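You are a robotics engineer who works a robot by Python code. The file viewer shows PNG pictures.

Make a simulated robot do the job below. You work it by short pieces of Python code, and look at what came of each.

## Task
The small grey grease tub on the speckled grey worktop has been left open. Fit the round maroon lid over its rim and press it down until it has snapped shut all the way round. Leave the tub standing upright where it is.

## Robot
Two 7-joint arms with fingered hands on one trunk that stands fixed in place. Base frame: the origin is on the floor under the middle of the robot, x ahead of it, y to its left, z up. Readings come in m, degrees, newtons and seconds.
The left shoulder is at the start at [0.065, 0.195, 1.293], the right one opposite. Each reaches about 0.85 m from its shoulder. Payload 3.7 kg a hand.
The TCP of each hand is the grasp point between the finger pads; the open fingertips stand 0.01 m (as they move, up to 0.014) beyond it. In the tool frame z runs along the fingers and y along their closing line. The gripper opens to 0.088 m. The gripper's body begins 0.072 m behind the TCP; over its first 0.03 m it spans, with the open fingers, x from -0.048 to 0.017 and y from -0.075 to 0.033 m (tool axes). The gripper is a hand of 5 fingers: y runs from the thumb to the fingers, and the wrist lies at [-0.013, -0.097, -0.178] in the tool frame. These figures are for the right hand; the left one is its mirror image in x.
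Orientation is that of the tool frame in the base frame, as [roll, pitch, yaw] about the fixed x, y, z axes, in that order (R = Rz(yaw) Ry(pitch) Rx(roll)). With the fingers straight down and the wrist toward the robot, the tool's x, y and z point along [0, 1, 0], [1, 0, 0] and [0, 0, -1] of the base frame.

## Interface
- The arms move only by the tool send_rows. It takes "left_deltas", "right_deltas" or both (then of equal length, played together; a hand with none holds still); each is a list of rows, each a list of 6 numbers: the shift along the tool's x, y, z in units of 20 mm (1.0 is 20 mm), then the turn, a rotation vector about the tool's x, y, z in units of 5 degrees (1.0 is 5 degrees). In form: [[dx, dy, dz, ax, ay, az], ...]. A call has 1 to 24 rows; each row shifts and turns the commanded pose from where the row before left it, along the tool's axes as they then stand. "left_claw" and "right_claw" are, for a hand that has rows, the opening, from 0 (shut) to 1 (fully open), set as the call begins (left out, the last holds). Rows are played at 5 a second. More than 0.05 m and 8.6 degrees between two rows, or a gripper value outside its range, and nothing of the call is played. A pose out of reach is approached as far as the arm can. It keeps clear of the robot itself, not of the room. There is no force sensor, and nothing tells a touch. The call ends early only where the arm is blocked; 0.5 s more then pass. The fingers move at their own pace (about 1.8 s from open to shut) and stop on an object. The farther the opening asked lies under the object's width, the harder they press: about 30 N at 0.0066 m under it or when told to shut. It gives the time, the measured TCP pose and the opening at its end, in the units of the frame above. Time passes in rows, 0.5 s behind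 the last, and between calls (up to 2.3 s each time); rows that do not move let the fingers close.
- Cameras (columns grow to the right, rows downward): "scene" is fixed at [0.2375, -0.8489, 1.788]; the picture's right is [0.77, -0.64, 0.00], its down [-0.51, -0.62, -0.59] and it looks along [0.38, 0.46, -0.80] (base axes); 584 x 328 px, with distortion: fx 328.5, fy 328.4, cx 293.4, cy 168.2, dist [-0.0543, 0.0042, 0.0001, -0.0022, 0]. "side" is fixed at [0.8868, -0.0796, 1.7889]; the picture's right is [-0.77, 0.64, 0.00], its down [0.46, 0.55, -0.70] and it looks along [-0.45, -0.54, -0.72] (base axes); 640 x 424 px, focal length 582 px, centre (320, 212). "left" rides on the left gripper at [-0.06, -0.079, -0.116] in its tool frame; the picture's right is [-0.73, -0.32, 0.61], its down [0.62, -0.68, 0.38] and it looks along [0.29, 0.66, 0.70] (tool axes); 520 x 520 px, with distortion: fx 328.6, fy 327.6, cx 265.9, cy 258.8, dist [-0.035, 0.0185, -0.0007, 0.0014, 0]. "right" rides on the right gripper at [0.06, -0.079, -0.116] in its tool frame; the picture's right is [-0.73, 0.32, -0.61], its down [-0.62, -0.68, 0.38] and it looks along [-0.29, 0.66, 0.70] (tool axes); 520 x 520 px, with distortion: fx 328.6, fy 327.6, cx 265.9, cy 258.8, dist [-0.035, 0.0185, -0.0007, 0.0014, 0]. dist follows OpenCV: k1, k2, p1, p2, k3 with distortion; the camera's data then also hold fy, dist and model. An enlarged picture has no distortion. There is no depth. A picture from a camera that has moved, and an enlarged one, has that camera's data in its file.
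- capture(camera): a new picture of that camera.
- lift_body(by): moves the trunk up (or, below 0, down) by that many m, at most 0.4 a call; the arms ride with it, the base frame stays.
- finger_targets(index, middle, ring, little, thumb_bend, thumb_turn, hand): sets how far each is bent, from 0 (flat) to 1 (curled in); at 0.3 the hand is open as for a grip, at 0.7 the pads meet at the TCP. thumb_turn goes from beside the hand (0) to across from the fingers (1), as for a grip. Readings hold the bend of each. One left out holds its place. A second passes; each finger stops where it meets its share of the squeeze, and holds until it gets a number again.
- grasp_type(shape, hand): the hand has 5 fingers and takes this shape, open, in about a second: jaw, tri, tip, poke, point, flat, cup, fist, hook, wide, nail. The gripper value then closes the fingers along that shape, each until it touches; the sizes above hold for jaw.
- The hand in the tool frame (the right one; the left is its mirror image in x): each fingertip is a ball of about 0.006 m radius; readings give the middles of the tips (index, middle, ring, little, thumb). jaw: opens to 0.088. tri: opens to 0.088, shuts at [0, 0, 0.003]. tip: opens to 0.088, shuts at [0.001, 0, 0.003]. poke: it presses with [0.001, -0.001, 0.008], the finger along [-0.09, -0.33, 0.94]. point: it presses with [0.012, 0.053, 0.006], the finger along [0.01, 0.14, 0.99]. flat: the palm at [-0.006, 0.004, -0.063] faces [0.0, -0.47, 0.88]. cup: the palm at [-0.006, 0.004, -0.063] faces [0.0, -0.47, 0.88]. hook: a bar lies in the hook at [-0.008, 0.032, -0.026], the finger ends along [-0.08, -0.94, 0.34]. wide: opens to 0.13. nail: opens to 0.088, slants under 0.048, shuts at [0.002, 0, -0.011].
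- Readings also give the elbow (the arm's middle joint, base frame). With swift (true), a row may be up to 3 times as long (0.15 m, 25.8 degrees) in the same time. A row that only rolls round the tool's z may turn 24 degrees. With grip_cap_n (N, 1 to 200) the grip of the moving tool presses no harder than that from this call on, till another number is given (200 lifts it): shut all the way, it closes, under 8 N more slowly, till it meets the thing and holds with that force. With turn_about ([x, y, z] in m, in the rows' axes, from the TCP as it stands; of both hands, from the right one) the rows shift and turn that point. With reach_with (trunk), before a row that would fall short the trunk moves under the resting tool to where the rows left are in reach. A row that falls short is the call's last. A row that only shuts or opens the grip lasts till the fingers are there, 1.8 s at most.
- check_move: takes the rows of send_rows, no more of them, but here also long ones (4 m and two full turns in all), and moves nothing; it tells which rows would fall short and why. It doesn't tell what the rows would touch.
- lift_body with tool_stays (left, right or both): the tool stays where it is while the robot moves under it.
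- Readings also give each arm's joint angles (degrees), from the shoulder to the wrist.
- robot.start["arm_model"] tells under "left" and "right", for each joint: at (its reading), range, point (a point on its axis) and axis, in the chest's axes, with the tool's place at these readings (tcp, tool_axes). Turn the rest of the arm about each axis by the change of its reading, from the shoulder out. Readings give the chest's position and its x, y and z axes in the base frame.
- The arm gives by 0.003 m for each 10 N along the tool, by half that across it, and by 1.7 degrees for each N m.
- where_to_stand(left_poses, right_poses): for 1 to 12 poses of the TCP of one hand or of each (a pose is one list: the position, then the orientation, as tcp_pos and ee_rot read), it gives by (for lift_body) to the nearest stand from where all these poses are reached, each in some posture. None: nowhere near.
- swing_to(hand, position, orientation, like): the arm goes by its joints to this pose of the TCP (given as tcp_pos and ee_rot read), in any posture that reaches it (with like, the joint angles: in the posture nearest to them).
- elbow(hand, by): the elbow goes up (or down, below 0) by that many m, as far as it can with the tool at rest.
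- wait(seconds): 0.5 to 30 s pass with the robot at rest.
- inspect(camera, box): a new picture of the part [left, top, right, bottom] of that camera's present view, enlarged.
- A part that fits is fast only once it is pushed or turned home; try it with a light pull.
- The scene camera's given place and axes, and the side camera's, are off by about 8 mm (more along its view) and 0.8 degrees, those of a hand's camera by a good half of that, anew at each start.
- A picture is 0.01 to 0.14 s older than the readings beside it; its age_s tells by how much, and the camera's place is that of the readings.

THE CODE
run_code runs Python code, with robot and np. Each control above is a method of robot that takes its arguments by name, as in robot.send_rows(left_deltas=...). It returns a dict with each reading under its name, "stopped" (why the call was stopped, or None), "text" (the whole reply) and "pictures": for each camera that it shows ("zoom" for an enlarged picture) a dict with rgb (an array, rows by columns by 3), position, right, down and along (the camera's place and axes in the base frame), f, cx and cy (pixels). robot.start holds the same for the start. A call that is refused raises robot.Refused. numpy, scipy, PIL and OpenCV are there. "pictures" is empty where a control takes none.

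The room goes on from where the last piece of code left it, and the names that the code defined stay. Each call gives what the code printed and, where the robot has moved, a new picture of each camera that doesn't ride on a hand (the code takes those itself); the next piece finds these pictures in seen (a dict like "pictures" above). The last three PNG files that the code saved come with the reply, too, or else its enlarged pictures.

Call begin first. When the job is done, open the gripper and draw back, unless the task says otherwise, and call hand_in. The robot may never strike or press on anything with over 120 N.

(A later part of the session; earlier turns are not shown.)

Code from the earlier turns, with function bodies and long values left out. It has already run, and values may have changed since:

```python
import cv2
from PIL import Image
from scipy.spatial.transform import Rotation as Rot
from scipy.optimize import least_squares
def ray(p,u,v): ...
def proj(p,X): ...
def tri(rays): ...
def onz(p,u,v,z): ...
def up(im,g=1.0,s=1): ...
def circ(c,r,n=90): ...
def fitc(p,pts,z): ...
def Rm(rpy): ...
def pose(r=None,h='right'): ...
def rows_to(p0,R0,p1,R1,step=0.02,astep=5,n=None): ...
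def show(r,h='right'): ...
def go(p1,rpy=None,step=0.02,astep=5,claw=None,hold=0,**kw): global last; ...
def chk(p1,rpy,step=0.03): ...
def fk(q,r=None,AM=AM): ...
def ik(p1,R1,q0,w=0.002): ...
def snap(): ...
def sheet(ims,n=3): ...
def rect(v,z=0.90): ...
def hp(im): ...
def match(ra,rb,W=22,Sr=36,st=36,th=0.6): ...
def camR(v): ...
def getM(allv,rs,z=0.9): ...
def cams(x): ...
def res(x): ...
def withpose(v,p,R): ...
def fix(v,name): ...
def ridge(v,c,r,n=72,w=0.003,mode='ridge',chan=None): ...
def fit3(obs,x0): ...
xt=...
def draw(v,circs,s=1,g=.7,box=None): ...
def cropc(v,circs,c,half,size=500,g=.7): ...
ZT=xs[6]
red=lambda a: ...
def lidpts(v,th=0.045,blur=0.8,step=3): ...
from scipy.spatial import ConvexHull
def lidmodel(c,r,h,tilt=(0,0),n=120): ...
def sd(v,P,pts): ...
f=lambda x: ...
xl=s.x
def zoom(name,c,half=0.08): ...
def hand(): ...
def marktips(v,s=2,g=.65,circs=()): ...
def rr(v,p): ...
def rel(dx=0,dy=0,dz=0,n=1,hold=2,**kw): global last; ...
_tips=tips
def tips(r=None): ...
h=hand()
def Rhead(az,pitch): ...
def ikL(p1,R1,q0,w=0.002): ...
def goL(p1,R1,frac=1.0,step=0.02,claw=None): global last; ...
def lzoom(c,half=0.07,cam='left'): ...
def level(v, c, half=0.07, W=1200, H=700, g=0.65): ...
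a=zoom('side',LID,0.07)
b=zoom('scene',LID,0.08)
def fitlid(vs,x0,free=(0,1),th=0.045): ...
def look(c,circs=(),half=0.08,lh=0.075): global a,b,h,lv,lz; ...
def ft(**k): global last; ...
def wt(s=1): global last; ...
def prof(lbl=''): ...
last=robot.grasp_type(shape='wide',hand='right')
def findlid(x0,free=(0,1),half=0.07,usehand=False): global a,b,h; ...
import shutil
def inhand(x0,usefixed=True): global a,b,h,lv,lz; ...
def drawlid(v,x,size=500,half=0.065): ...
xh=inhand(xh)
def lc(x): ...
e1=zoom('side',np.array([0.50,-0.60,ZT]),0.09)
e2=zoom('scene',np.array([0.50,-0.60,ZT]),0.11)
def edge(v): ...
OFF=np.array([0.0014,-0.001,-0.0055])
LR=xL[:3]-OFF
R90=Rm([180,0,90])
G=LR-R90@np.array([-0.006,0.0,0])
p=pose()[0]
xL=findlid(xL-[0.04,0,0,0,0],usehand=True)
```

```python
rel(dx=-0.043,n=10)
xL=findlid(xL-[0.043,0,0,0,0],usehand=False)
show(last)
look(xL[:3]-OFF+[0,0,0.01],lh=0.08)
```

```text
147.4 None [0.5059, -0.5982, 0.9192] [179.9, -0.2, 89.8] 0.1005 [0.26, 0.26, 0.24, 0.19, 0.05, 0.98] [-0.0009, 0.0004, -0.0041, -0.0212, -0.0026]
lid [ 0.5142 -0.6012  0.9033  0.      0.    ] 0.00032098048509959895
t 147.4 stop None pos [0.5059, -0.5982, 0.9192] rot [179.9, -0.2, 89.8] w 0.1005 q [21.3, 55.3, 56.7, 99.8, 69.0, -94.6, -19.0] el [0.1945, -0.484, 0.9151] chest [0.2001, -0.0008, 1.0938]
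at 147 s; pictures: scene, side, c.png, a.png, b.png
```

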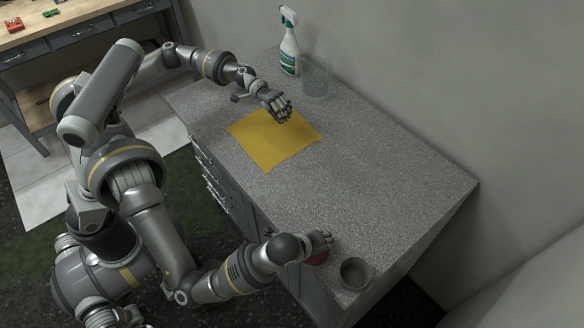

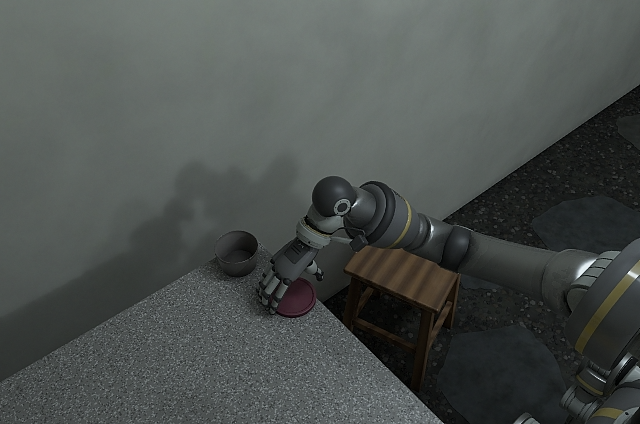

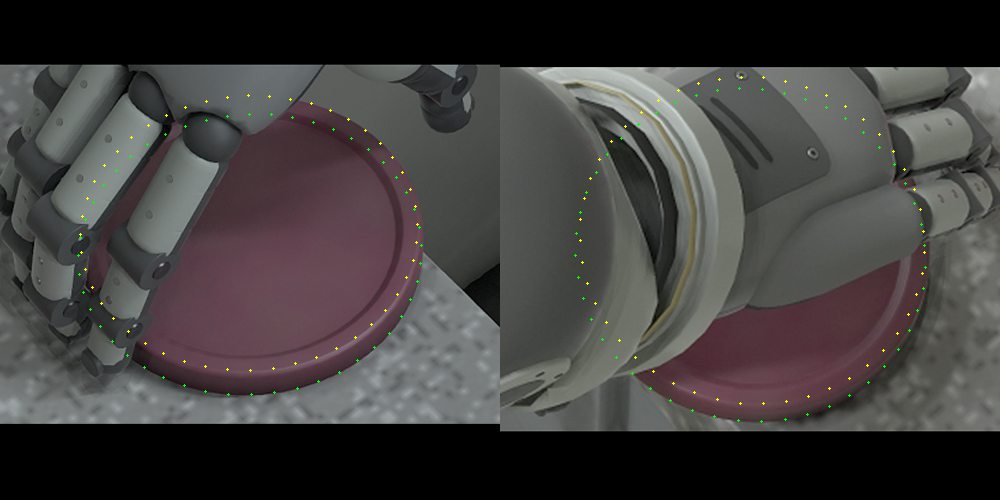

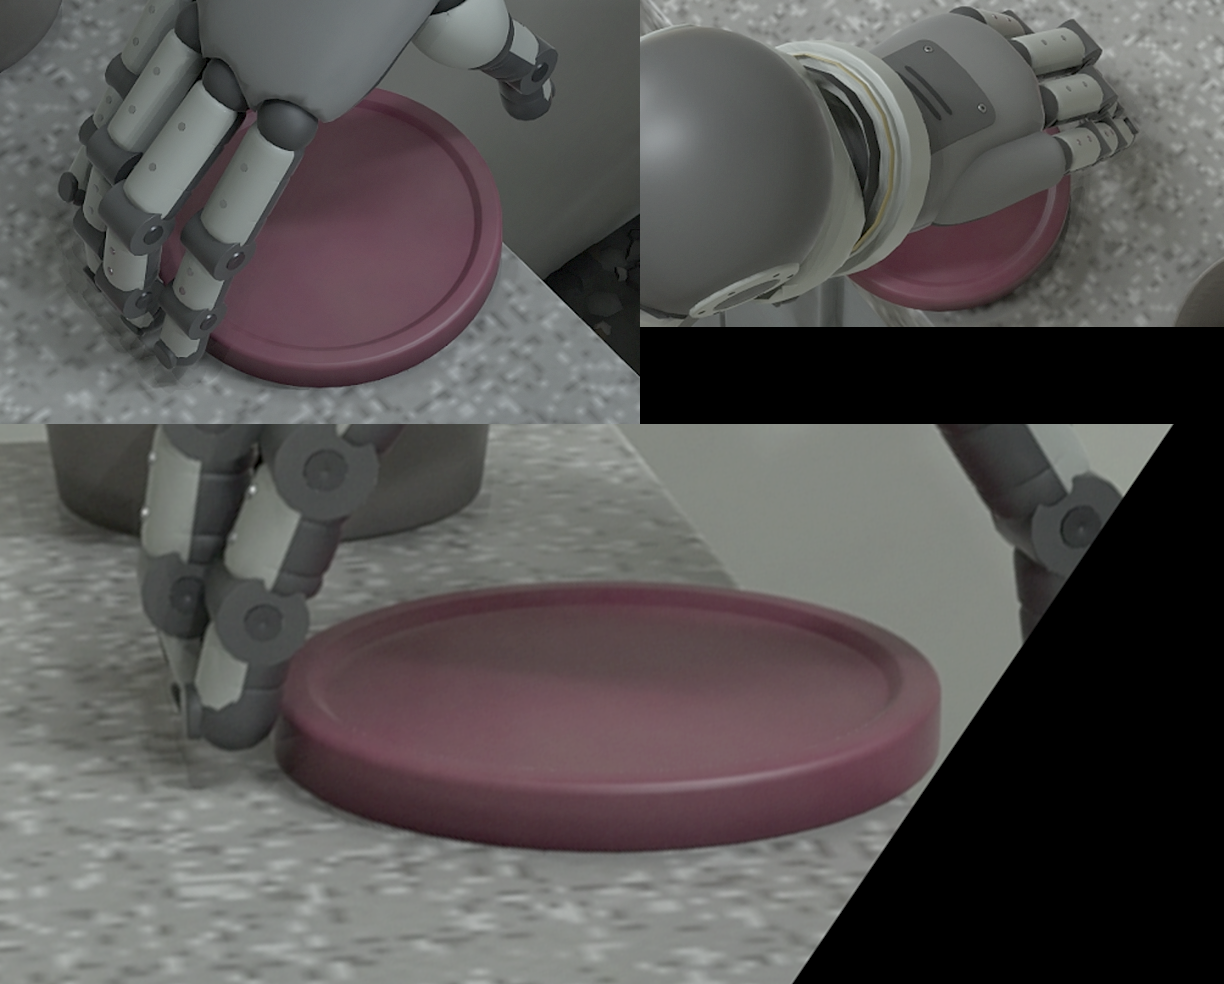

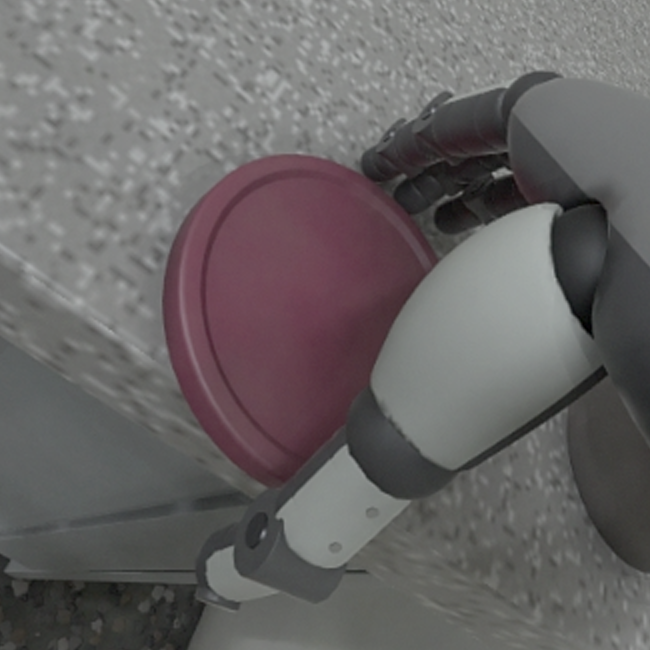

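```python
rel(dx=0.006,dz=0.012,n=3)
last=robot.elbow(hand='right',by=0.06);show(last)
RL=Rhead(-99,42)
pL,_=pose(h='left')
goL(pL+[-0.035,0.005,0.004],RL,step=0.01)
show(last)
LR=xL[:3]-OFF
RG=R90@Rot.from_rotvec([np.radians(-5),0,0]).as_matrix()
G=np.array([LR[0]-0.001,LR[1]+0.0045])
go([G[0],G[1],0.927],RG,step=0.005,astep=2,hold=2)
p=pose()[0];rel(dx=G[0]-p[0],dy=G[1]-p[1],dz=0.916-p[2],n=4)
print(_tips().round(4),LR)
look(LR+[0,0,0.01])
```

```text
148.5 None [0.5126, -0.5959, 0.9315] [180.0, -0.1, 89.8] 0.1005 [0.26, 0.26, 0.24, 0.19, 0.05, 0.98] [-0.0009, 0.0004, -0.0041, -0.0212, -0.0026]
t 149.9 stop None pos [0.5128, -0.596, 0.9311] rot [180.0, -0.2, 89.8] w 0.1005 q [-4.5, 64.7, 66.2, 99.4, 82.3, -79.7, -13.8] el [0.1526, -0.5109, 0.9827] chest [0.2005, -0.0004, 1.0927]
t 151.4 stop None pos [0.6375, -0.2543, 1.0644] rot [132.1, -0.2, -9.4] w 0.0132 q [123.0, 8.7, -83.0, 79.0, 156.5, -31.4, -69.2] el [0.5507, 0.2153, 1.0786] chest [0.2, -0.0003, 1.0952]
t 151.4 stop None pos [0.5115, -0.5969, 0.9303] rot [180.0, -0.2, 89.8] w 0.1005 q [-4.5, 64.6, 65.7, 99.3, 82.1, -79.5, -13.8] el [0.1506, -0.5084, 0.9821] chest [0.2, -0.0003, 1.0952]
t 152.5 stop None pos [0.5148, -0.5955, 0.9277] rot [174.8, -0.1, 90.1] w 0.1005 q [-3.3, 61.1, 65.7, 101.1, 82.2, -75.9, -15.8] el [0.1471, -0.5014, 0.9643] chest [0.1997, -0.0002, 1.0952]
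153.8 None [0.5093, -0.597, 0.9147] [174.8, -0.1, 90.1] 0.1005 [0.26, 0.26, 0.24, 0.19, 0.05, 0.98] [-0.0009, 0.0004, -0.0041, -0.0212, -0.0026]
[[ 0.5645 -0.5916  0.9206]
 [ 0.565  -0.6073  0.9193]
 [ 0.5656 -0.6196  0.9239]
 [ 0.5613 -0.6328  0.9407]
 [ 0.4526 -0.5973  0.9122]] [ 0.51276318 -0.6002291   0.90884768]
at 154 s; pictures: scene, side, a.png, b.png
```

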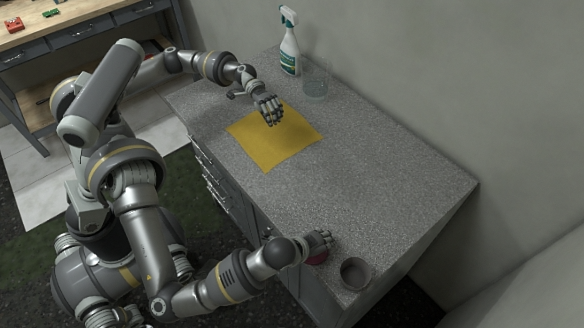

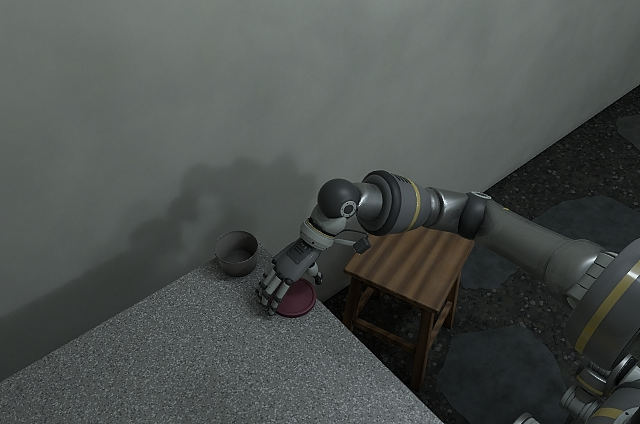

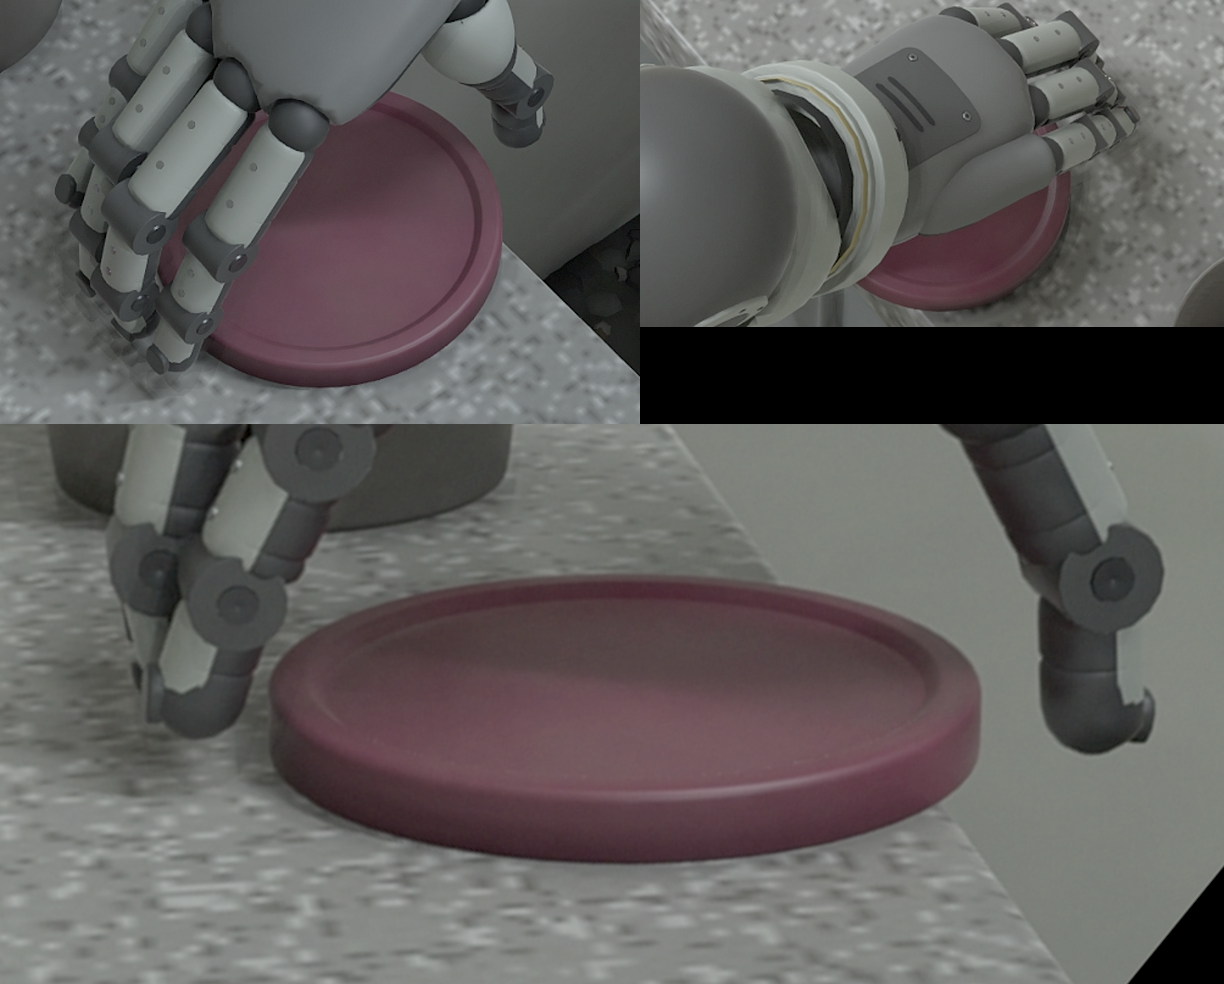

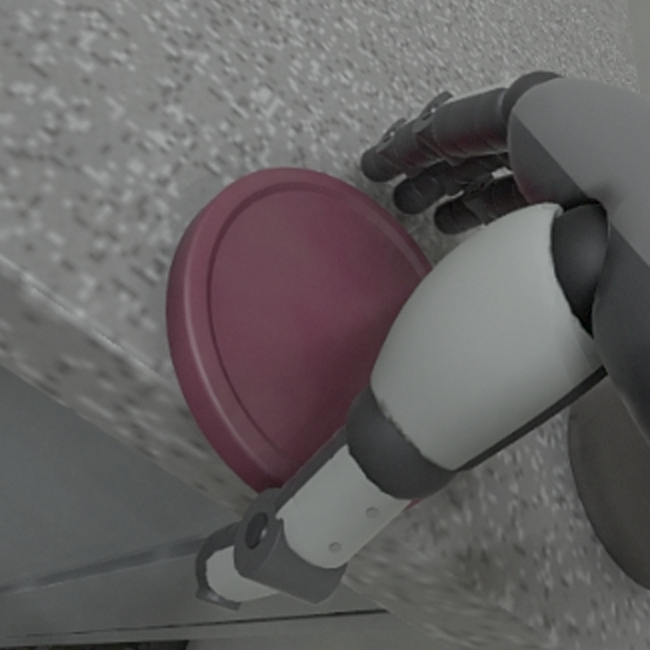

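```python
rel(dx=0.0015,dy=0.001,dz=-0.002,n=2)
rel(hold=8,right_claw=0.5,grip_cap_n=4)
wt(1.5)
print(last['right_tcp_pos'],last['right_grip_width'],last['right_fingertips']);print(_tips().round(4))
look(LR+[0,0,0.01])
```

```text
154.7 None [0.5124, -0.5959, 0.9139] [174.8, -0.1, 90.1] 0.1005 [0.26, 0.26, 0.24, 0.19, 0.05, 0.98] [-0.0009, 0.0004, -0.0041, -0.0212, -0.0026]
157.3 None [0.5118, -0.5945, 0.9158] [174.9, -0.1, 90.2] 0.0858 [0.31, 0.32, 0.35, 0.4, 0.28, 0.97] [0.0028, 0.0032, -0.0008, -0.0128, 0.0014]
wait [0.31, 0.32, 0.35, 0.4, 0.28, 0.97] mid [-0.0085, 0.0483, 0.0032] th [-0.0003, -0.0521, 0.0014]
[0.5118, -0.5945, 0.9158] 0.0858 [[0.0051, 0.0477, 0.0028], [-0.0085, 0.0483, 0.0032], [-0.023, 0.0451, -0.0008], [-0.0359, 0.0422, -0.0128], [-0.0003, -0.0521, 0.0014]]
[[ 0.5595 -0.5892  0.9173]
 [ 0.5602 -0.6028  0.9169]
 [ 0.5567 -0.6174  0.9206]
 [ 0.5528 -0.6303  0.9322]
 [ 0.46   -0.595   0.9098]]
at 159 s; pictures: scene, side, a.png, b.png
```

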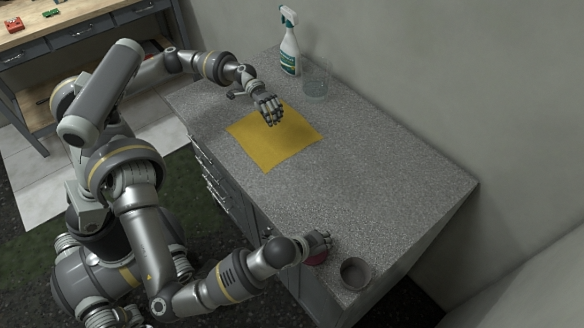

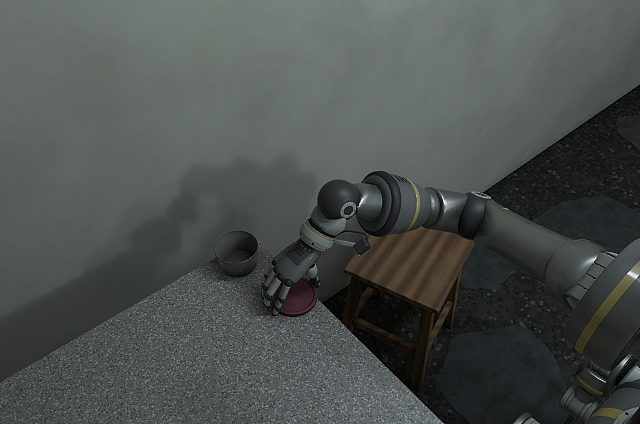

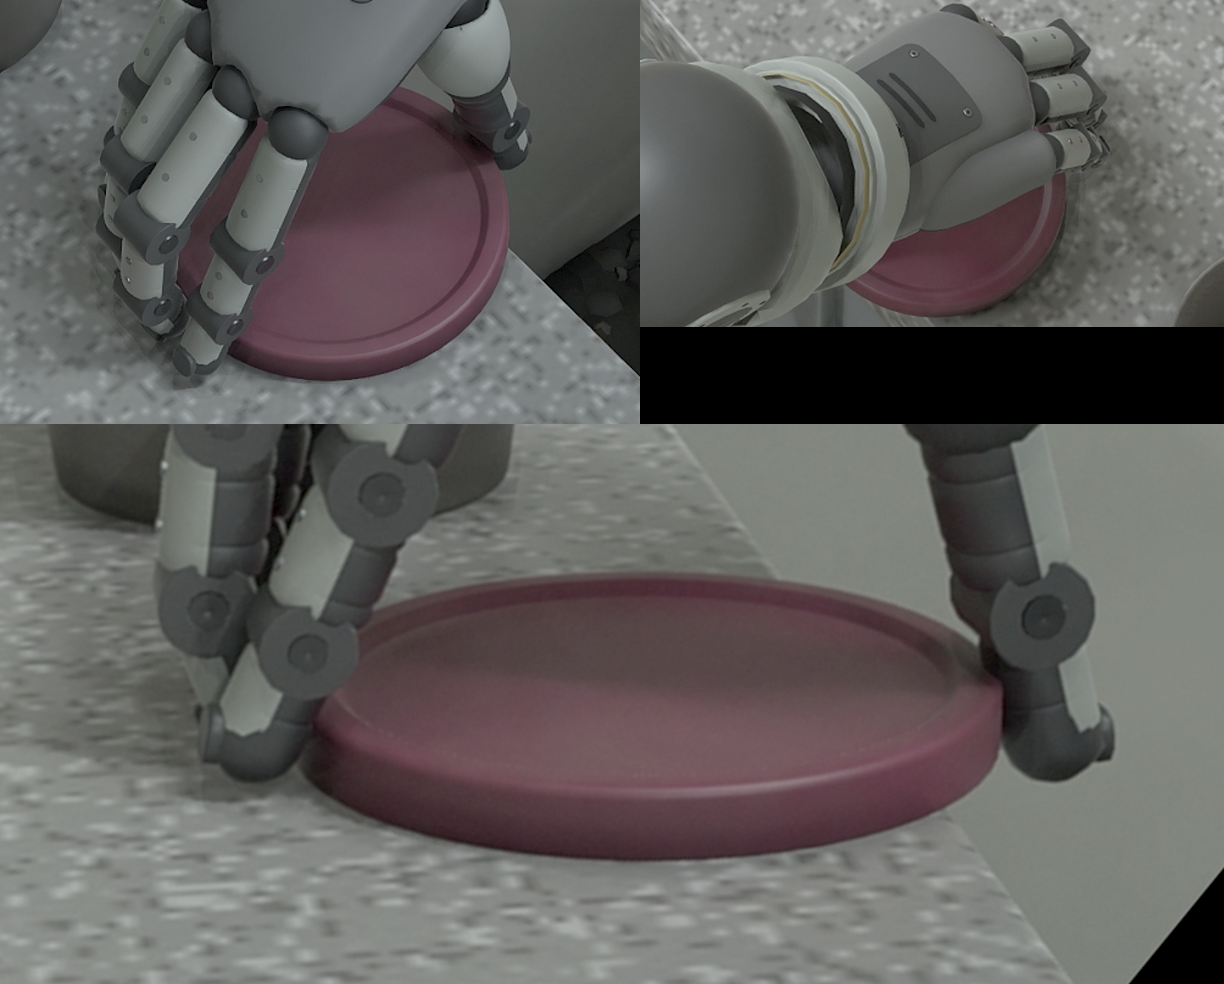

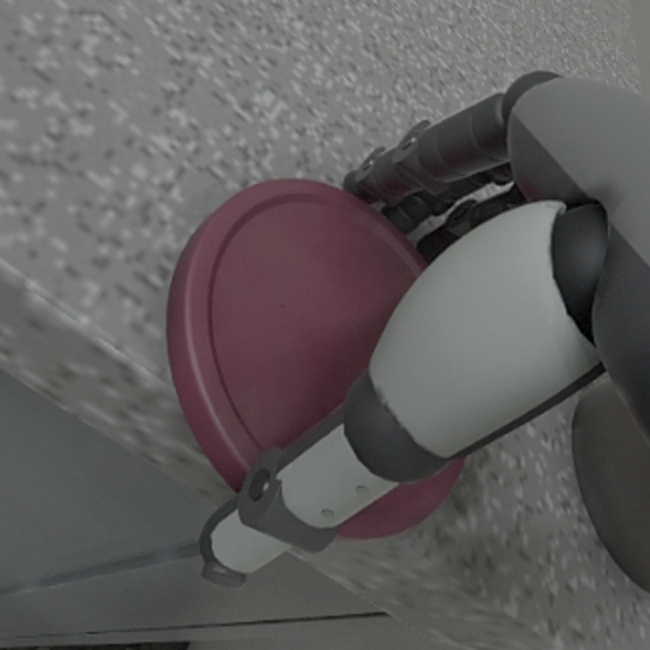

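```python
rel(dz=0.006,n=3,hold=1);print(last['right_fingertips'])
look(LR+[0,0,0.012]);shutil.copy('a.png','c.png')
if last['right_grip_width']>0.083:
    rel(dz=0.007,n=3,hold=1);print(last['right_fingertips'])
    wt(2);print(last['right_grip_width'])
    look(LR+[0,0,0.018])
```

```text
159.7 None [0.5123, -0.5951, 0.9206] [174.9, -0.1, 90.2] 0.0855 [0.31, 0.32, 0.35, 0.4, 0.27, 0.97] [0.0028, 0.0024, -0.0008, -0.0128, 0.0014]
[[0.0051, 0.0477, 0.0028], [-0.0098, 0.0476, 0.0024], [-0.023, 0.0451, -0.0008], [-0.0359, 0.0422, -0.0128], [-0.0003, -0.0521, 0.0014]]
160.8 None [0.5123, -0.5959, 0.9251] [174.9, -0.2, 90.1] 0.0849 [0.31, 0.32, 0.35, 0.4, 0.27, 0.97] [0.003, 0.0028, -0.0008, -0.0128, 0.0014]
[[0.0043, 0.0467, 0.003], [-0.0101, 0.0467, 0.0028], [-0.023, 0.0451, -0.0008], [-0.0359, 0.0422, -0.0128], [-0.0003, -0.0521, 0.0014]]
wait [0.31, 0.32, 0.35, 0.4, 0.34, 0.97] mid [-0.0089, 0.0465, 0.0026] th [-0.0003, -0.0521, 0.0014]
0.0866
at 163 s; pictures: scene, side, c.png, a.png, b.png
```

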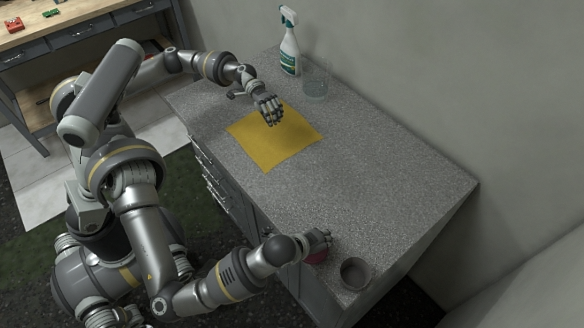

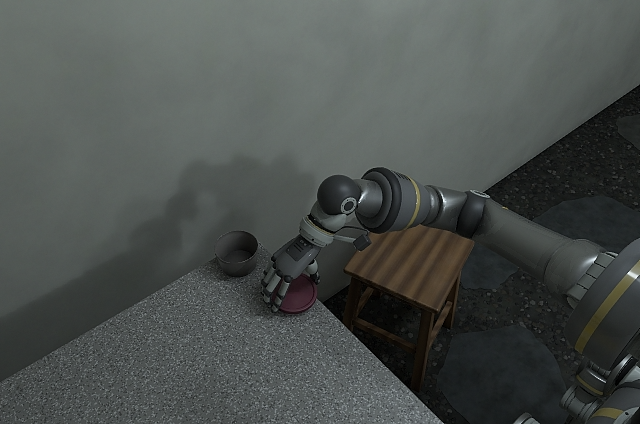

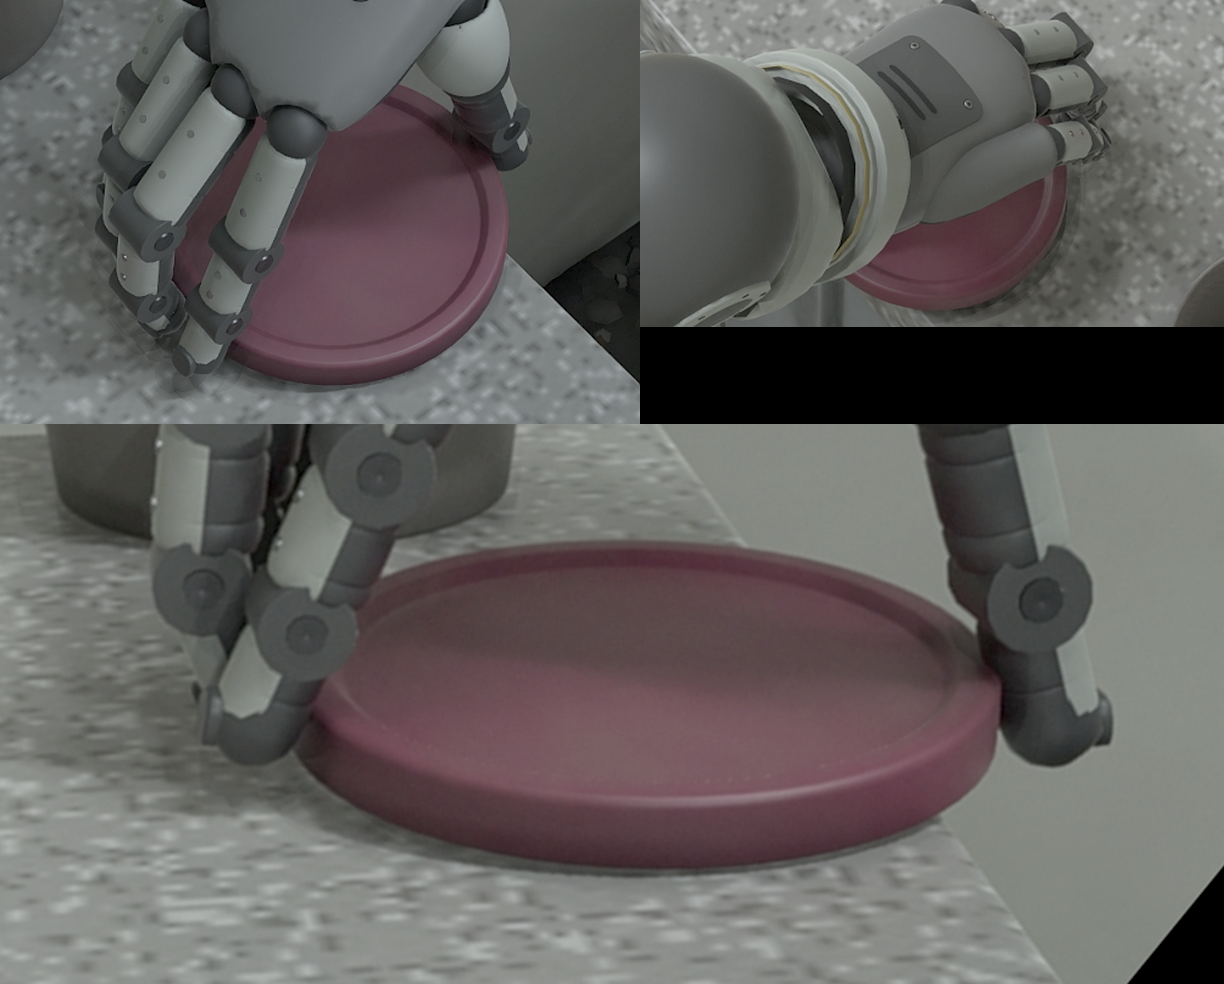

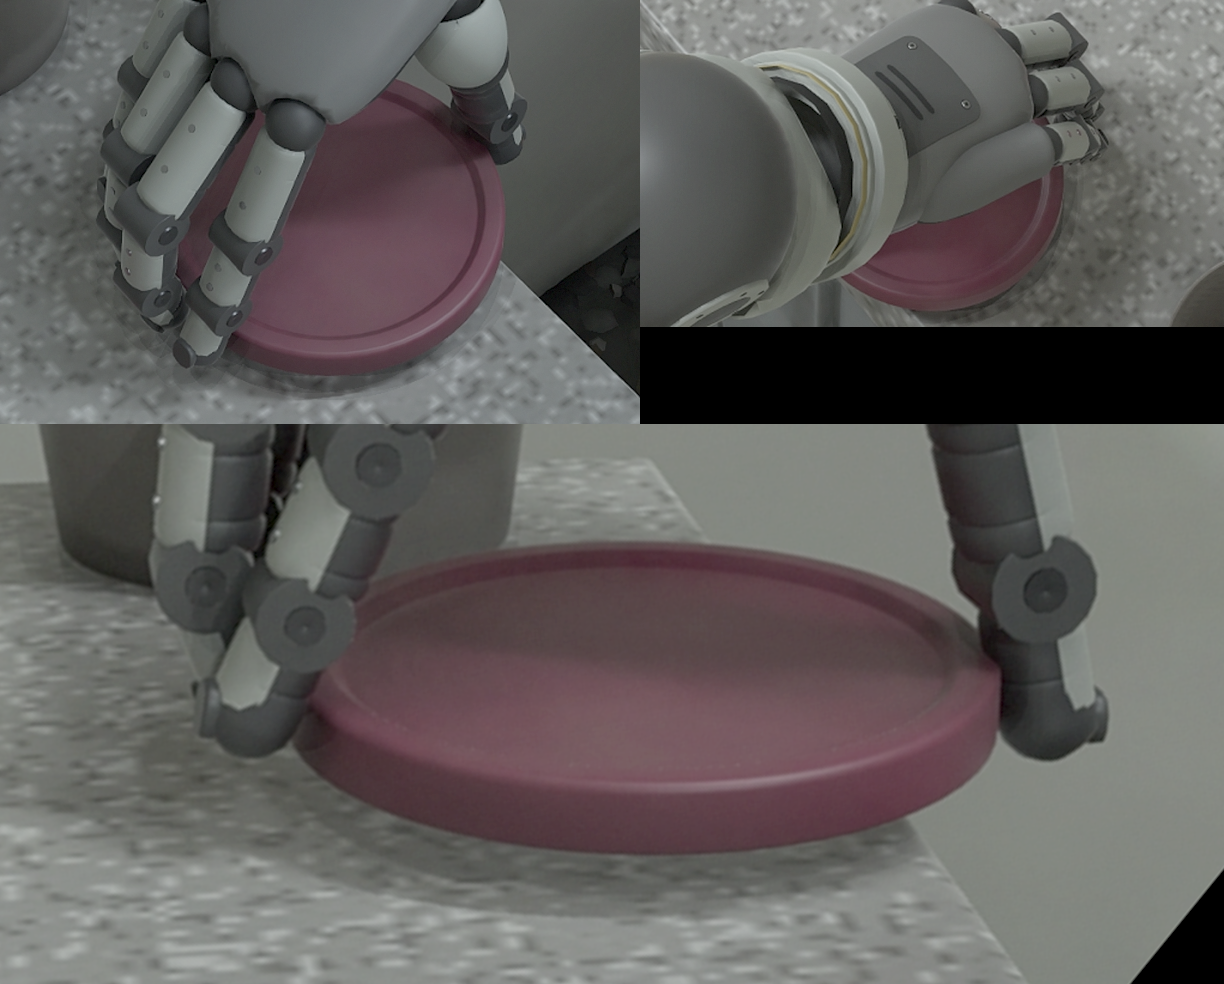

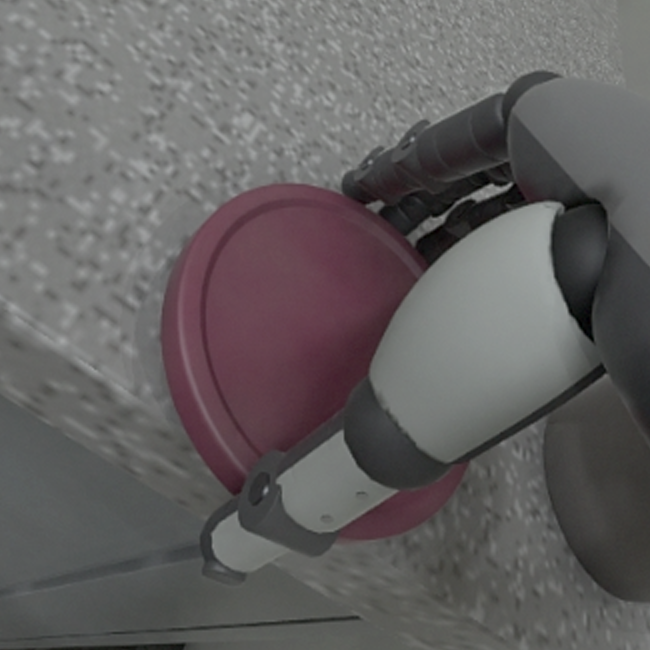

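```python
xh=inhand(xL+[-0.002,0,0.009,0,0])
RT=Rm([180,0,70])@Rot.from_rotvec([np.radians(-5),0,0]).as_matrix()
chk([0.544,-0.728,0.99],Rot.from_matrix(RT).as_euler('xyz',degrees=True))
chk([0.544,-0.728,0.955],Rot.from_matrix(RT).as_euler('xyz',degrees=True))
rel(dx=0.008,dz=0.004,n=3,hold=0)
go([0.547,-0.61,0.929],RT,step=0.005,astep=2.5,hold=1)
xh=inhand(np.array([0.546,-0.616,0.916,0,0]))
print(last['right_fingertips'])
Image.fromarray(np.hstack([drawlid(v,xh) for v in (a,b,h)])).save('c.png')
look(xh[:3]-OFF+[0,0,0.008])
```

```text
lid cam [ 0.5117 -0.6016  0.9136] tilt [-2.7 -0.5] e 0.0009 in tool [-0.0047 -0.0025  0.006 ] w 0.0866
every row is in reach
right fingertips at the last pose, as now bent (base frame): [[0.591, -0.738, 0.994], [0.585, -0.752, 0.994], [0.578, -0.764, 0.996], [0.569, -0.775, 1.009], [0.495, -0.709, 0.987]]
every row is in reach
right fingertips at the last pose, as now bent (base frame): [[0.591, -0.738, 0.958], [0.585, -0.752, 0.958], [0.578, -0.764, 0.961], [0.569, -0.775, 0.974], [0.495, -0.71, 0.951]]
163.9 None [0.5202, -0.5936, 0.9323] [174.9, -0.2, 90.1] 0.0866 [0.31, 0.32, 0.35, 0.4, 0.34, 0.97] [0.0028, 0.0031, -0.0008, -0.0128, 0.0014]
t 166.0 stop None pos [0.5459, -0.61, 0.9271] rot [174.9, 0.3, 70.0] w 0.081 q [-2.9, 65.5, 60.2, 102.9, 66.5, -71.5, 10.2] el [0.1584, -0.5096, 0.9841] chest [0.1998, -0.0002, 1.0952]
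lid cam [ 0.5456 -0.6166  0.9149] tilt [-0.6 -2.9] e 0.00108 in tool [-0.0058 -0.0002  0.0068] w 0.081
[[0.0049, 0.0498, 0.0021], [-0.0101, 0.0489, 0.0031], [-0.0235, 0.0456, 0.0001], [-0.0359, 0.0422, -0.0128], [-0.0006, -0.05, 0.0015]]
at 166 s; pictures: scene, side, c.png, a.png, b.png
```

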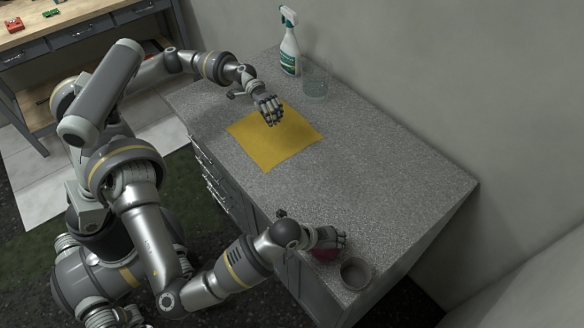

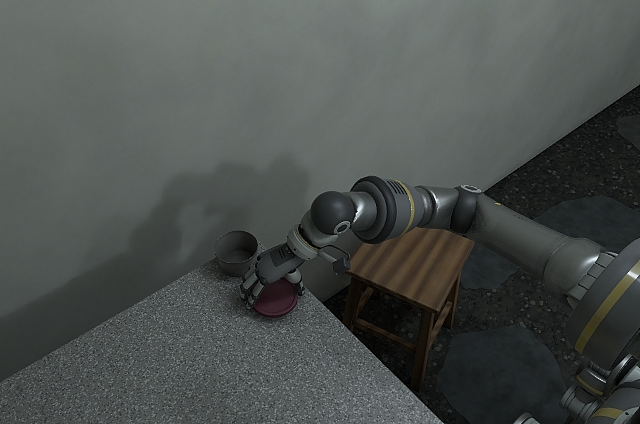

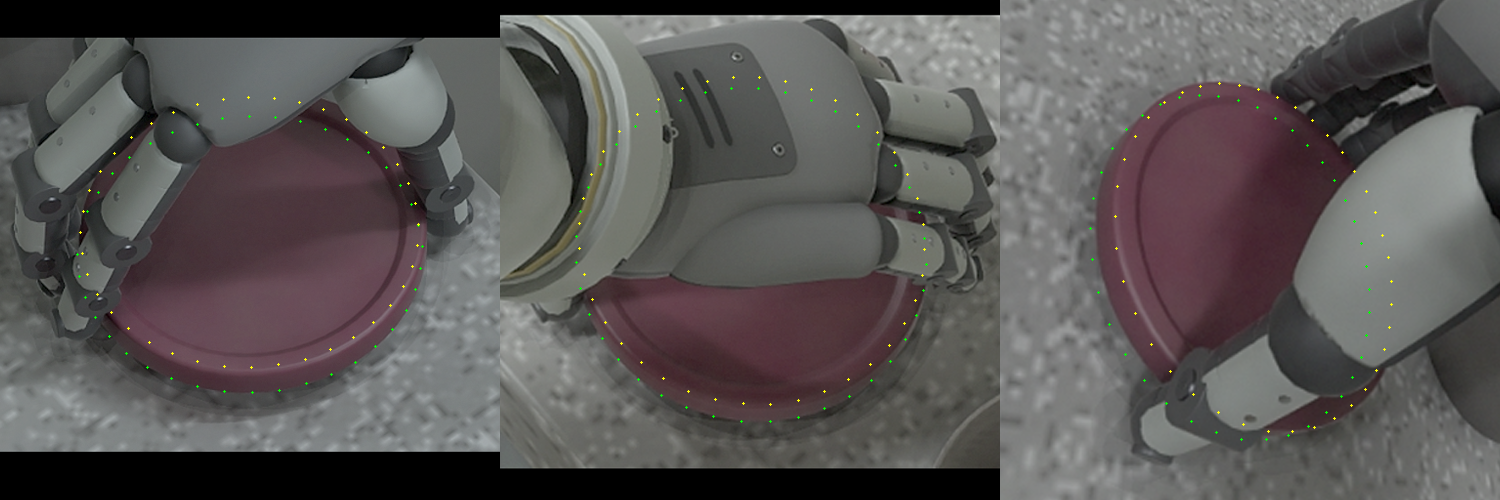

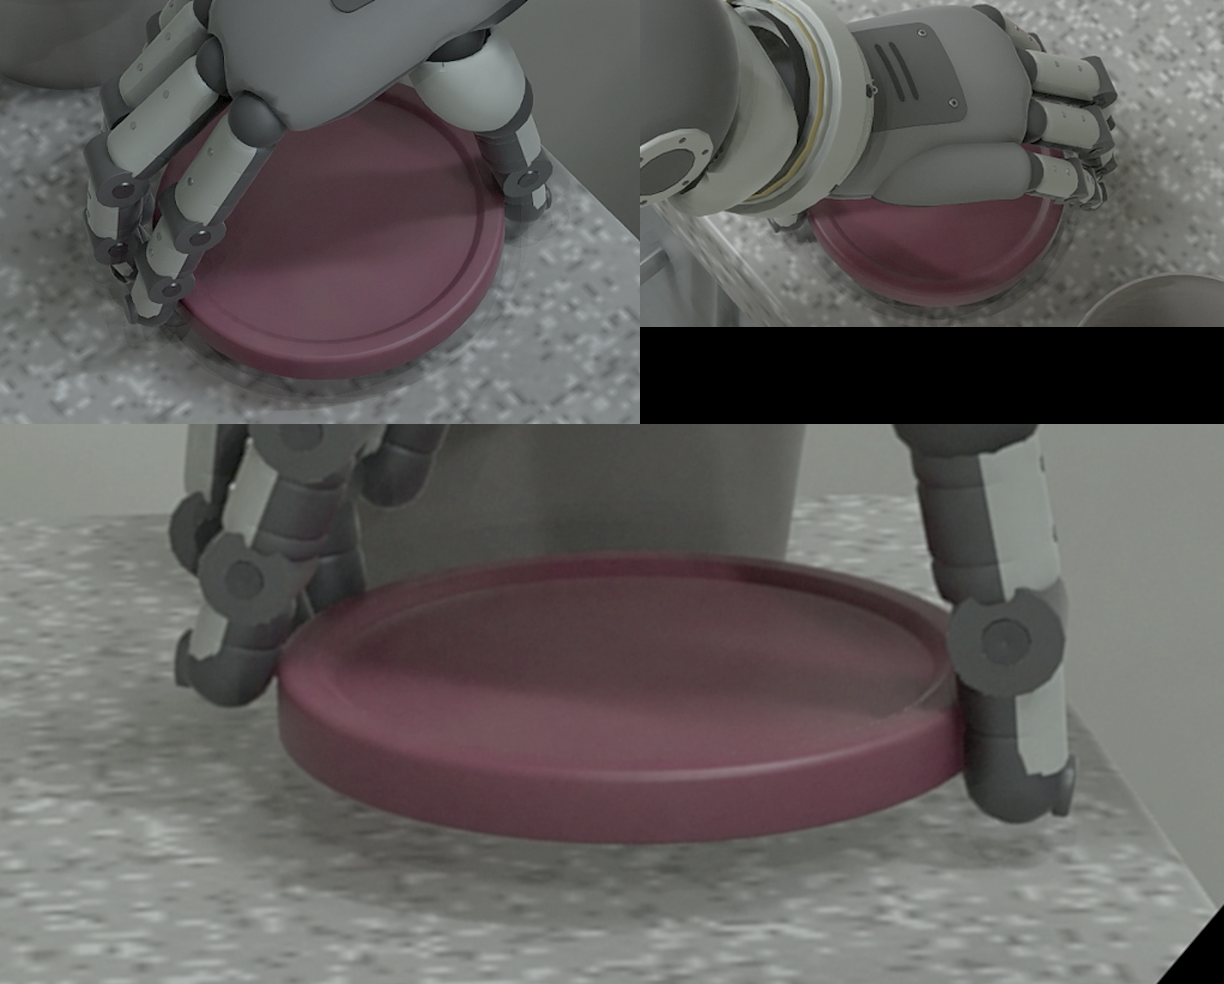

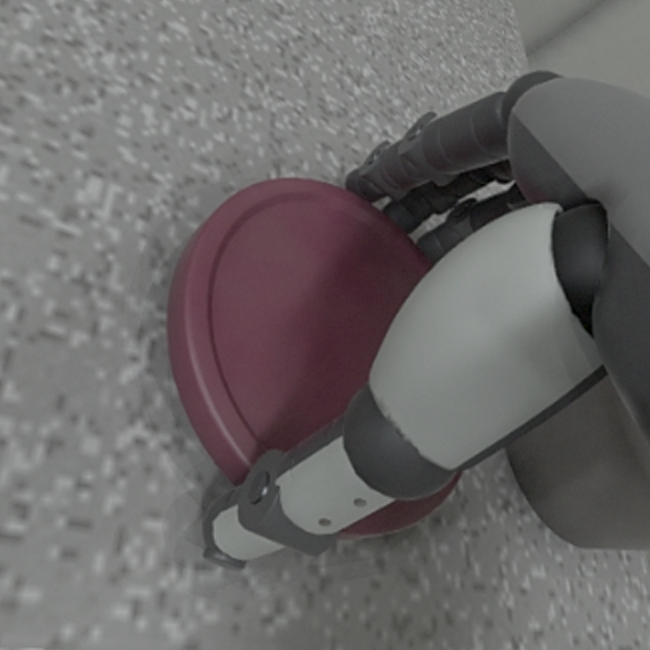

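```python
p0,R0=pose()
p1=np.array([0.546,-0.615,0.990]);p2=np.array([0.5447,-0.7245,0.990]);p3=np.array([0.5447,-0.7245,0.983])
rows=rows_to(p0,R0,p1,R0,n=8)+rows_to(p1,R0,p2,R0,n=12)+rows_to(p2,R0,p3,R0,n=2)+[[0]*6]
last=robot.send_rows(right_deltas=rows);show(last);print(last['right_fingertips'])
xh=inhand(np.array([0.5444,-0.7311,0.971,*xh[3:]]))
Image.fromarray(np.hstack([drawlid(v,xh) for v in (a,b,h)])).save('c.png')
TR=xt[:3]-OFF
look(TR+[0,0,0.005],circs=[(xt[:3],xt[3],(255,0,0))])
```

```text
t 170.8 stop None pos [0.5457, -0.726, 0.9845] rot [174.7, 0.4, 70.1] w 0.0796 q [-0.1, 78.4, 63.3, 71.8, 78.5, -71.4, -11.0] el [0.205, -0.5268, 1.0412] chest [0.2001, -0.0002, 1.0947]
[[0.0054, 0.0484, 0.0034], [-0.0097, 0.0478, 0.003], [-0.0235, 0.0456, 0.0001], [-0.0359, 0.0422, -0.0128], [-0.0006, -0.05, 0.0015]]
lid cam [ 0.5435 -0.7334  0.9718] tilt [-6.2  0.5] e 0.00092 in tool [-0.0072 -0.0019  0.0071] w 0.0796
at 171 s; pictures: scene, side, c.png, a.png, b.png
```

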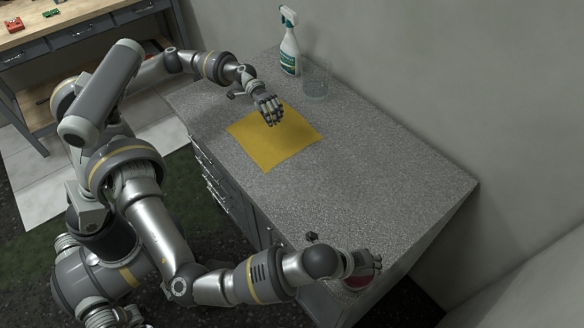

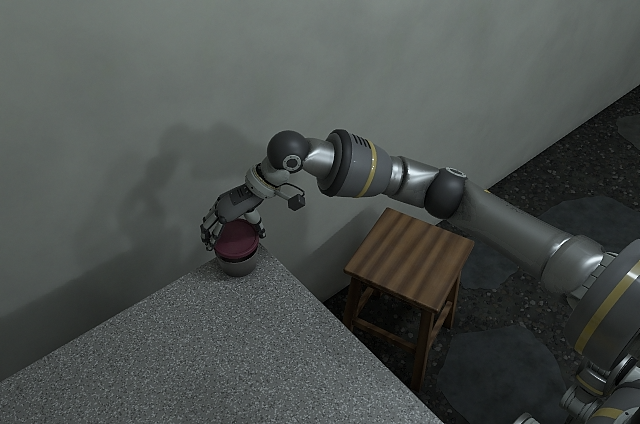

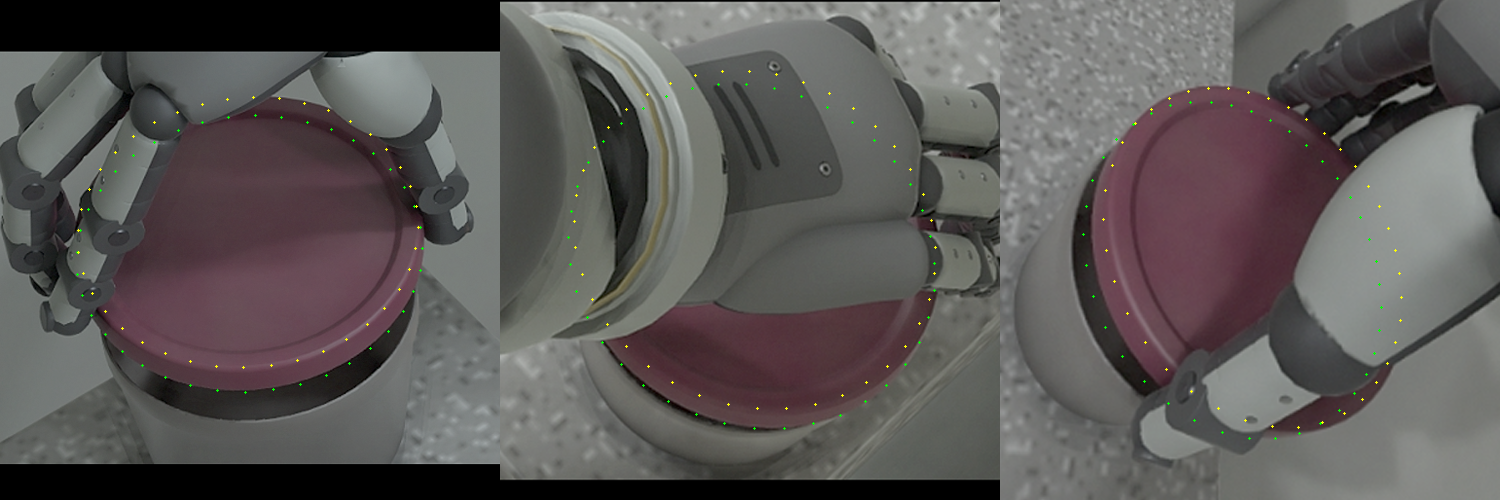

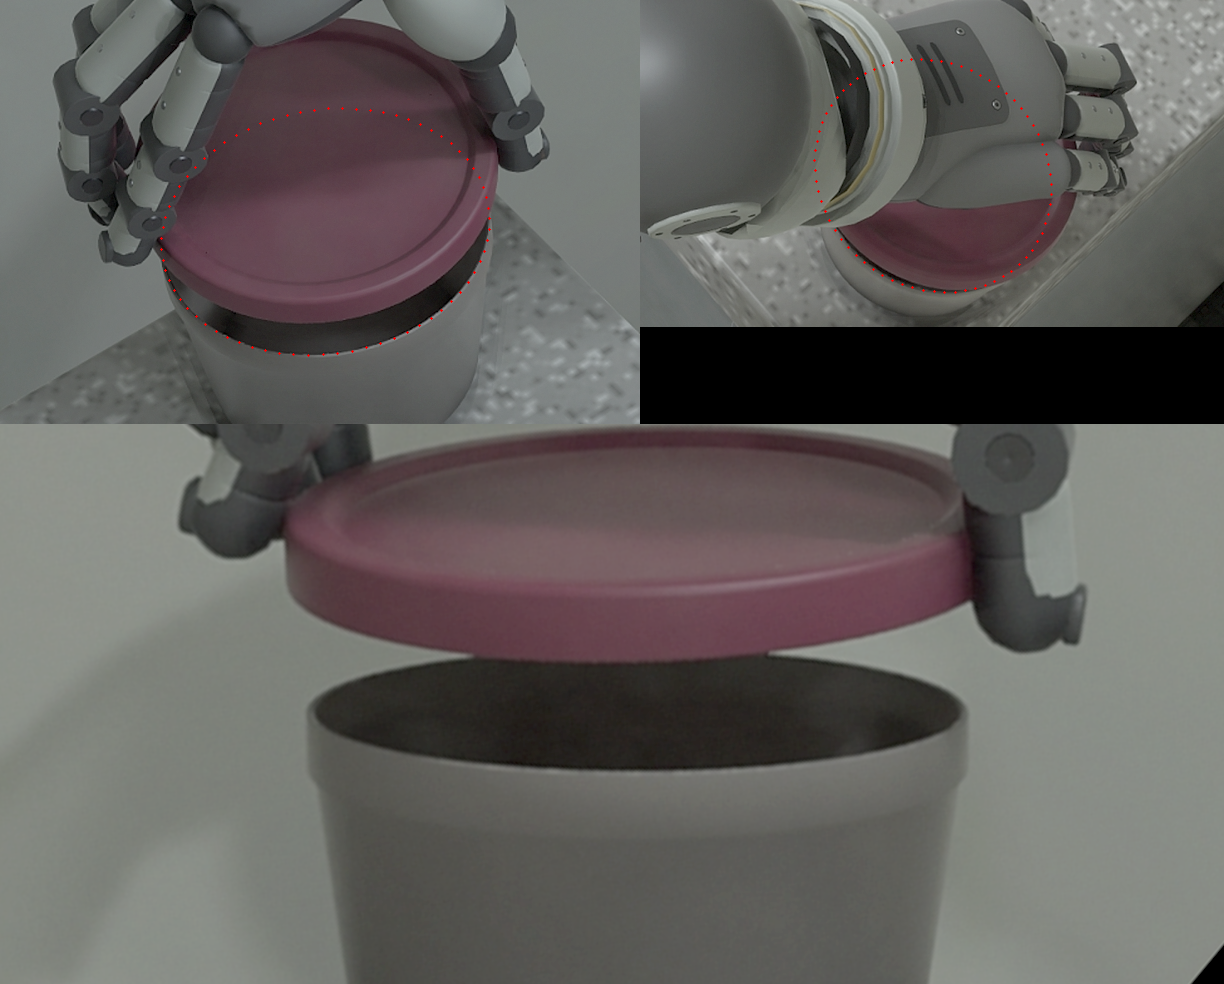

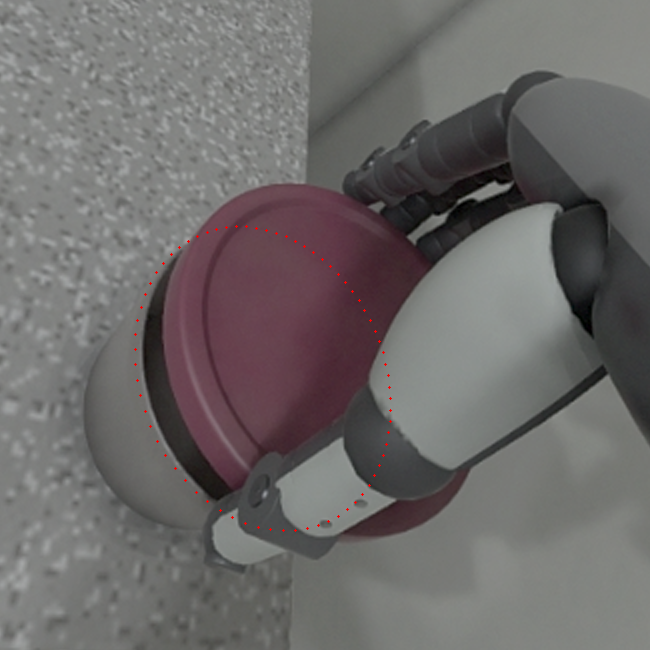

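```python
def calL(v):
    # shift the left camera so that the tub's near rim edge and sides fit
    w=dict(v);w['position']=np.array(v['position'])+OFF;return w
LV=calL(lv)
uv=proj(LV,circ(xt[:3],0.0411,720));print(uv[:,0].min(),uv[:,0].max(),uv[:,1].min(),uv[:,1].max())
dU=np.array([638-(uv[:,0].min()+uv[:,0].max())/2,(771-424)-uv[:,1].max()]);print(dU)
dth=np.array([-dU[1],dU[0]])/LV['f']
Rcorr=Rot.from_rotvec(-(dth[0]*LV['right']+dth[1]*LV['down'])).as_matrix()
def calL(v):
    return withpose(v,np.array(v['position'])+OFF,Rcorr@camR(v))
LV=calL(lv);uv=proj(LV,circ(xt[:3],0.0411,720));print(uv[:,0].min(),uv[:,0].max(),uv[:,1].min(),uv[:,1].max())
def hullpts(v,th=0.045,step=3):
    c=lidpts(v,th,step=1);hl=ConvexHull(c).equations
    d=(c@hl[:,:2].T+hl[:,2]).max(1)
    return c[d>-1.0][::step]
def fit5(vs,x0,free=(0,1,2,3,4)):
    obs=[(v,hullpts(v)) for v in vs];x=np.array(x0,float);free=list(free)
    def f(y):
        x[free]=y
        return np.concatenate([sd(v,lidmodel(x[:3],xl[2],xl[3],x[3:5]),p) for v,p in obs])
    y=x[free].copy()
    for fs in (0.001,0.0004,0.0002):
        s=least_squares(f,y,loss='cauchy',f_scale=fs,x_scale=[0.001 if i<3 else 0.02 for i in free]);y=s.x
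    x[free]=y
    print('lid-rim mm',((x[:3]-xt[:3])*1000).round(1),'tilt',np.degrees(x[3:]).round(1),'e',round(np.median(abs(s.fun))*1000,2))
    return x
xh=fit5([a,b,LV],xh)
Image.fromarray(np.hstack([drawlid(v,xh,half=0.058) for v in (a,b,LV)])).save('c.png')
```

```text
276.4353845700154 947.5652484756272 259.6599462441928 388.59598931420135
[ 25.99968348 -41.59598931]
302.5470786848744 973.6695583968891 218.06047715048484 346.9887989054535
lid-rim mm [-1.1 -1.7 16. ] tilt [-3.2  1.8] e 0.2
at 171 s; pictures: c.png
```

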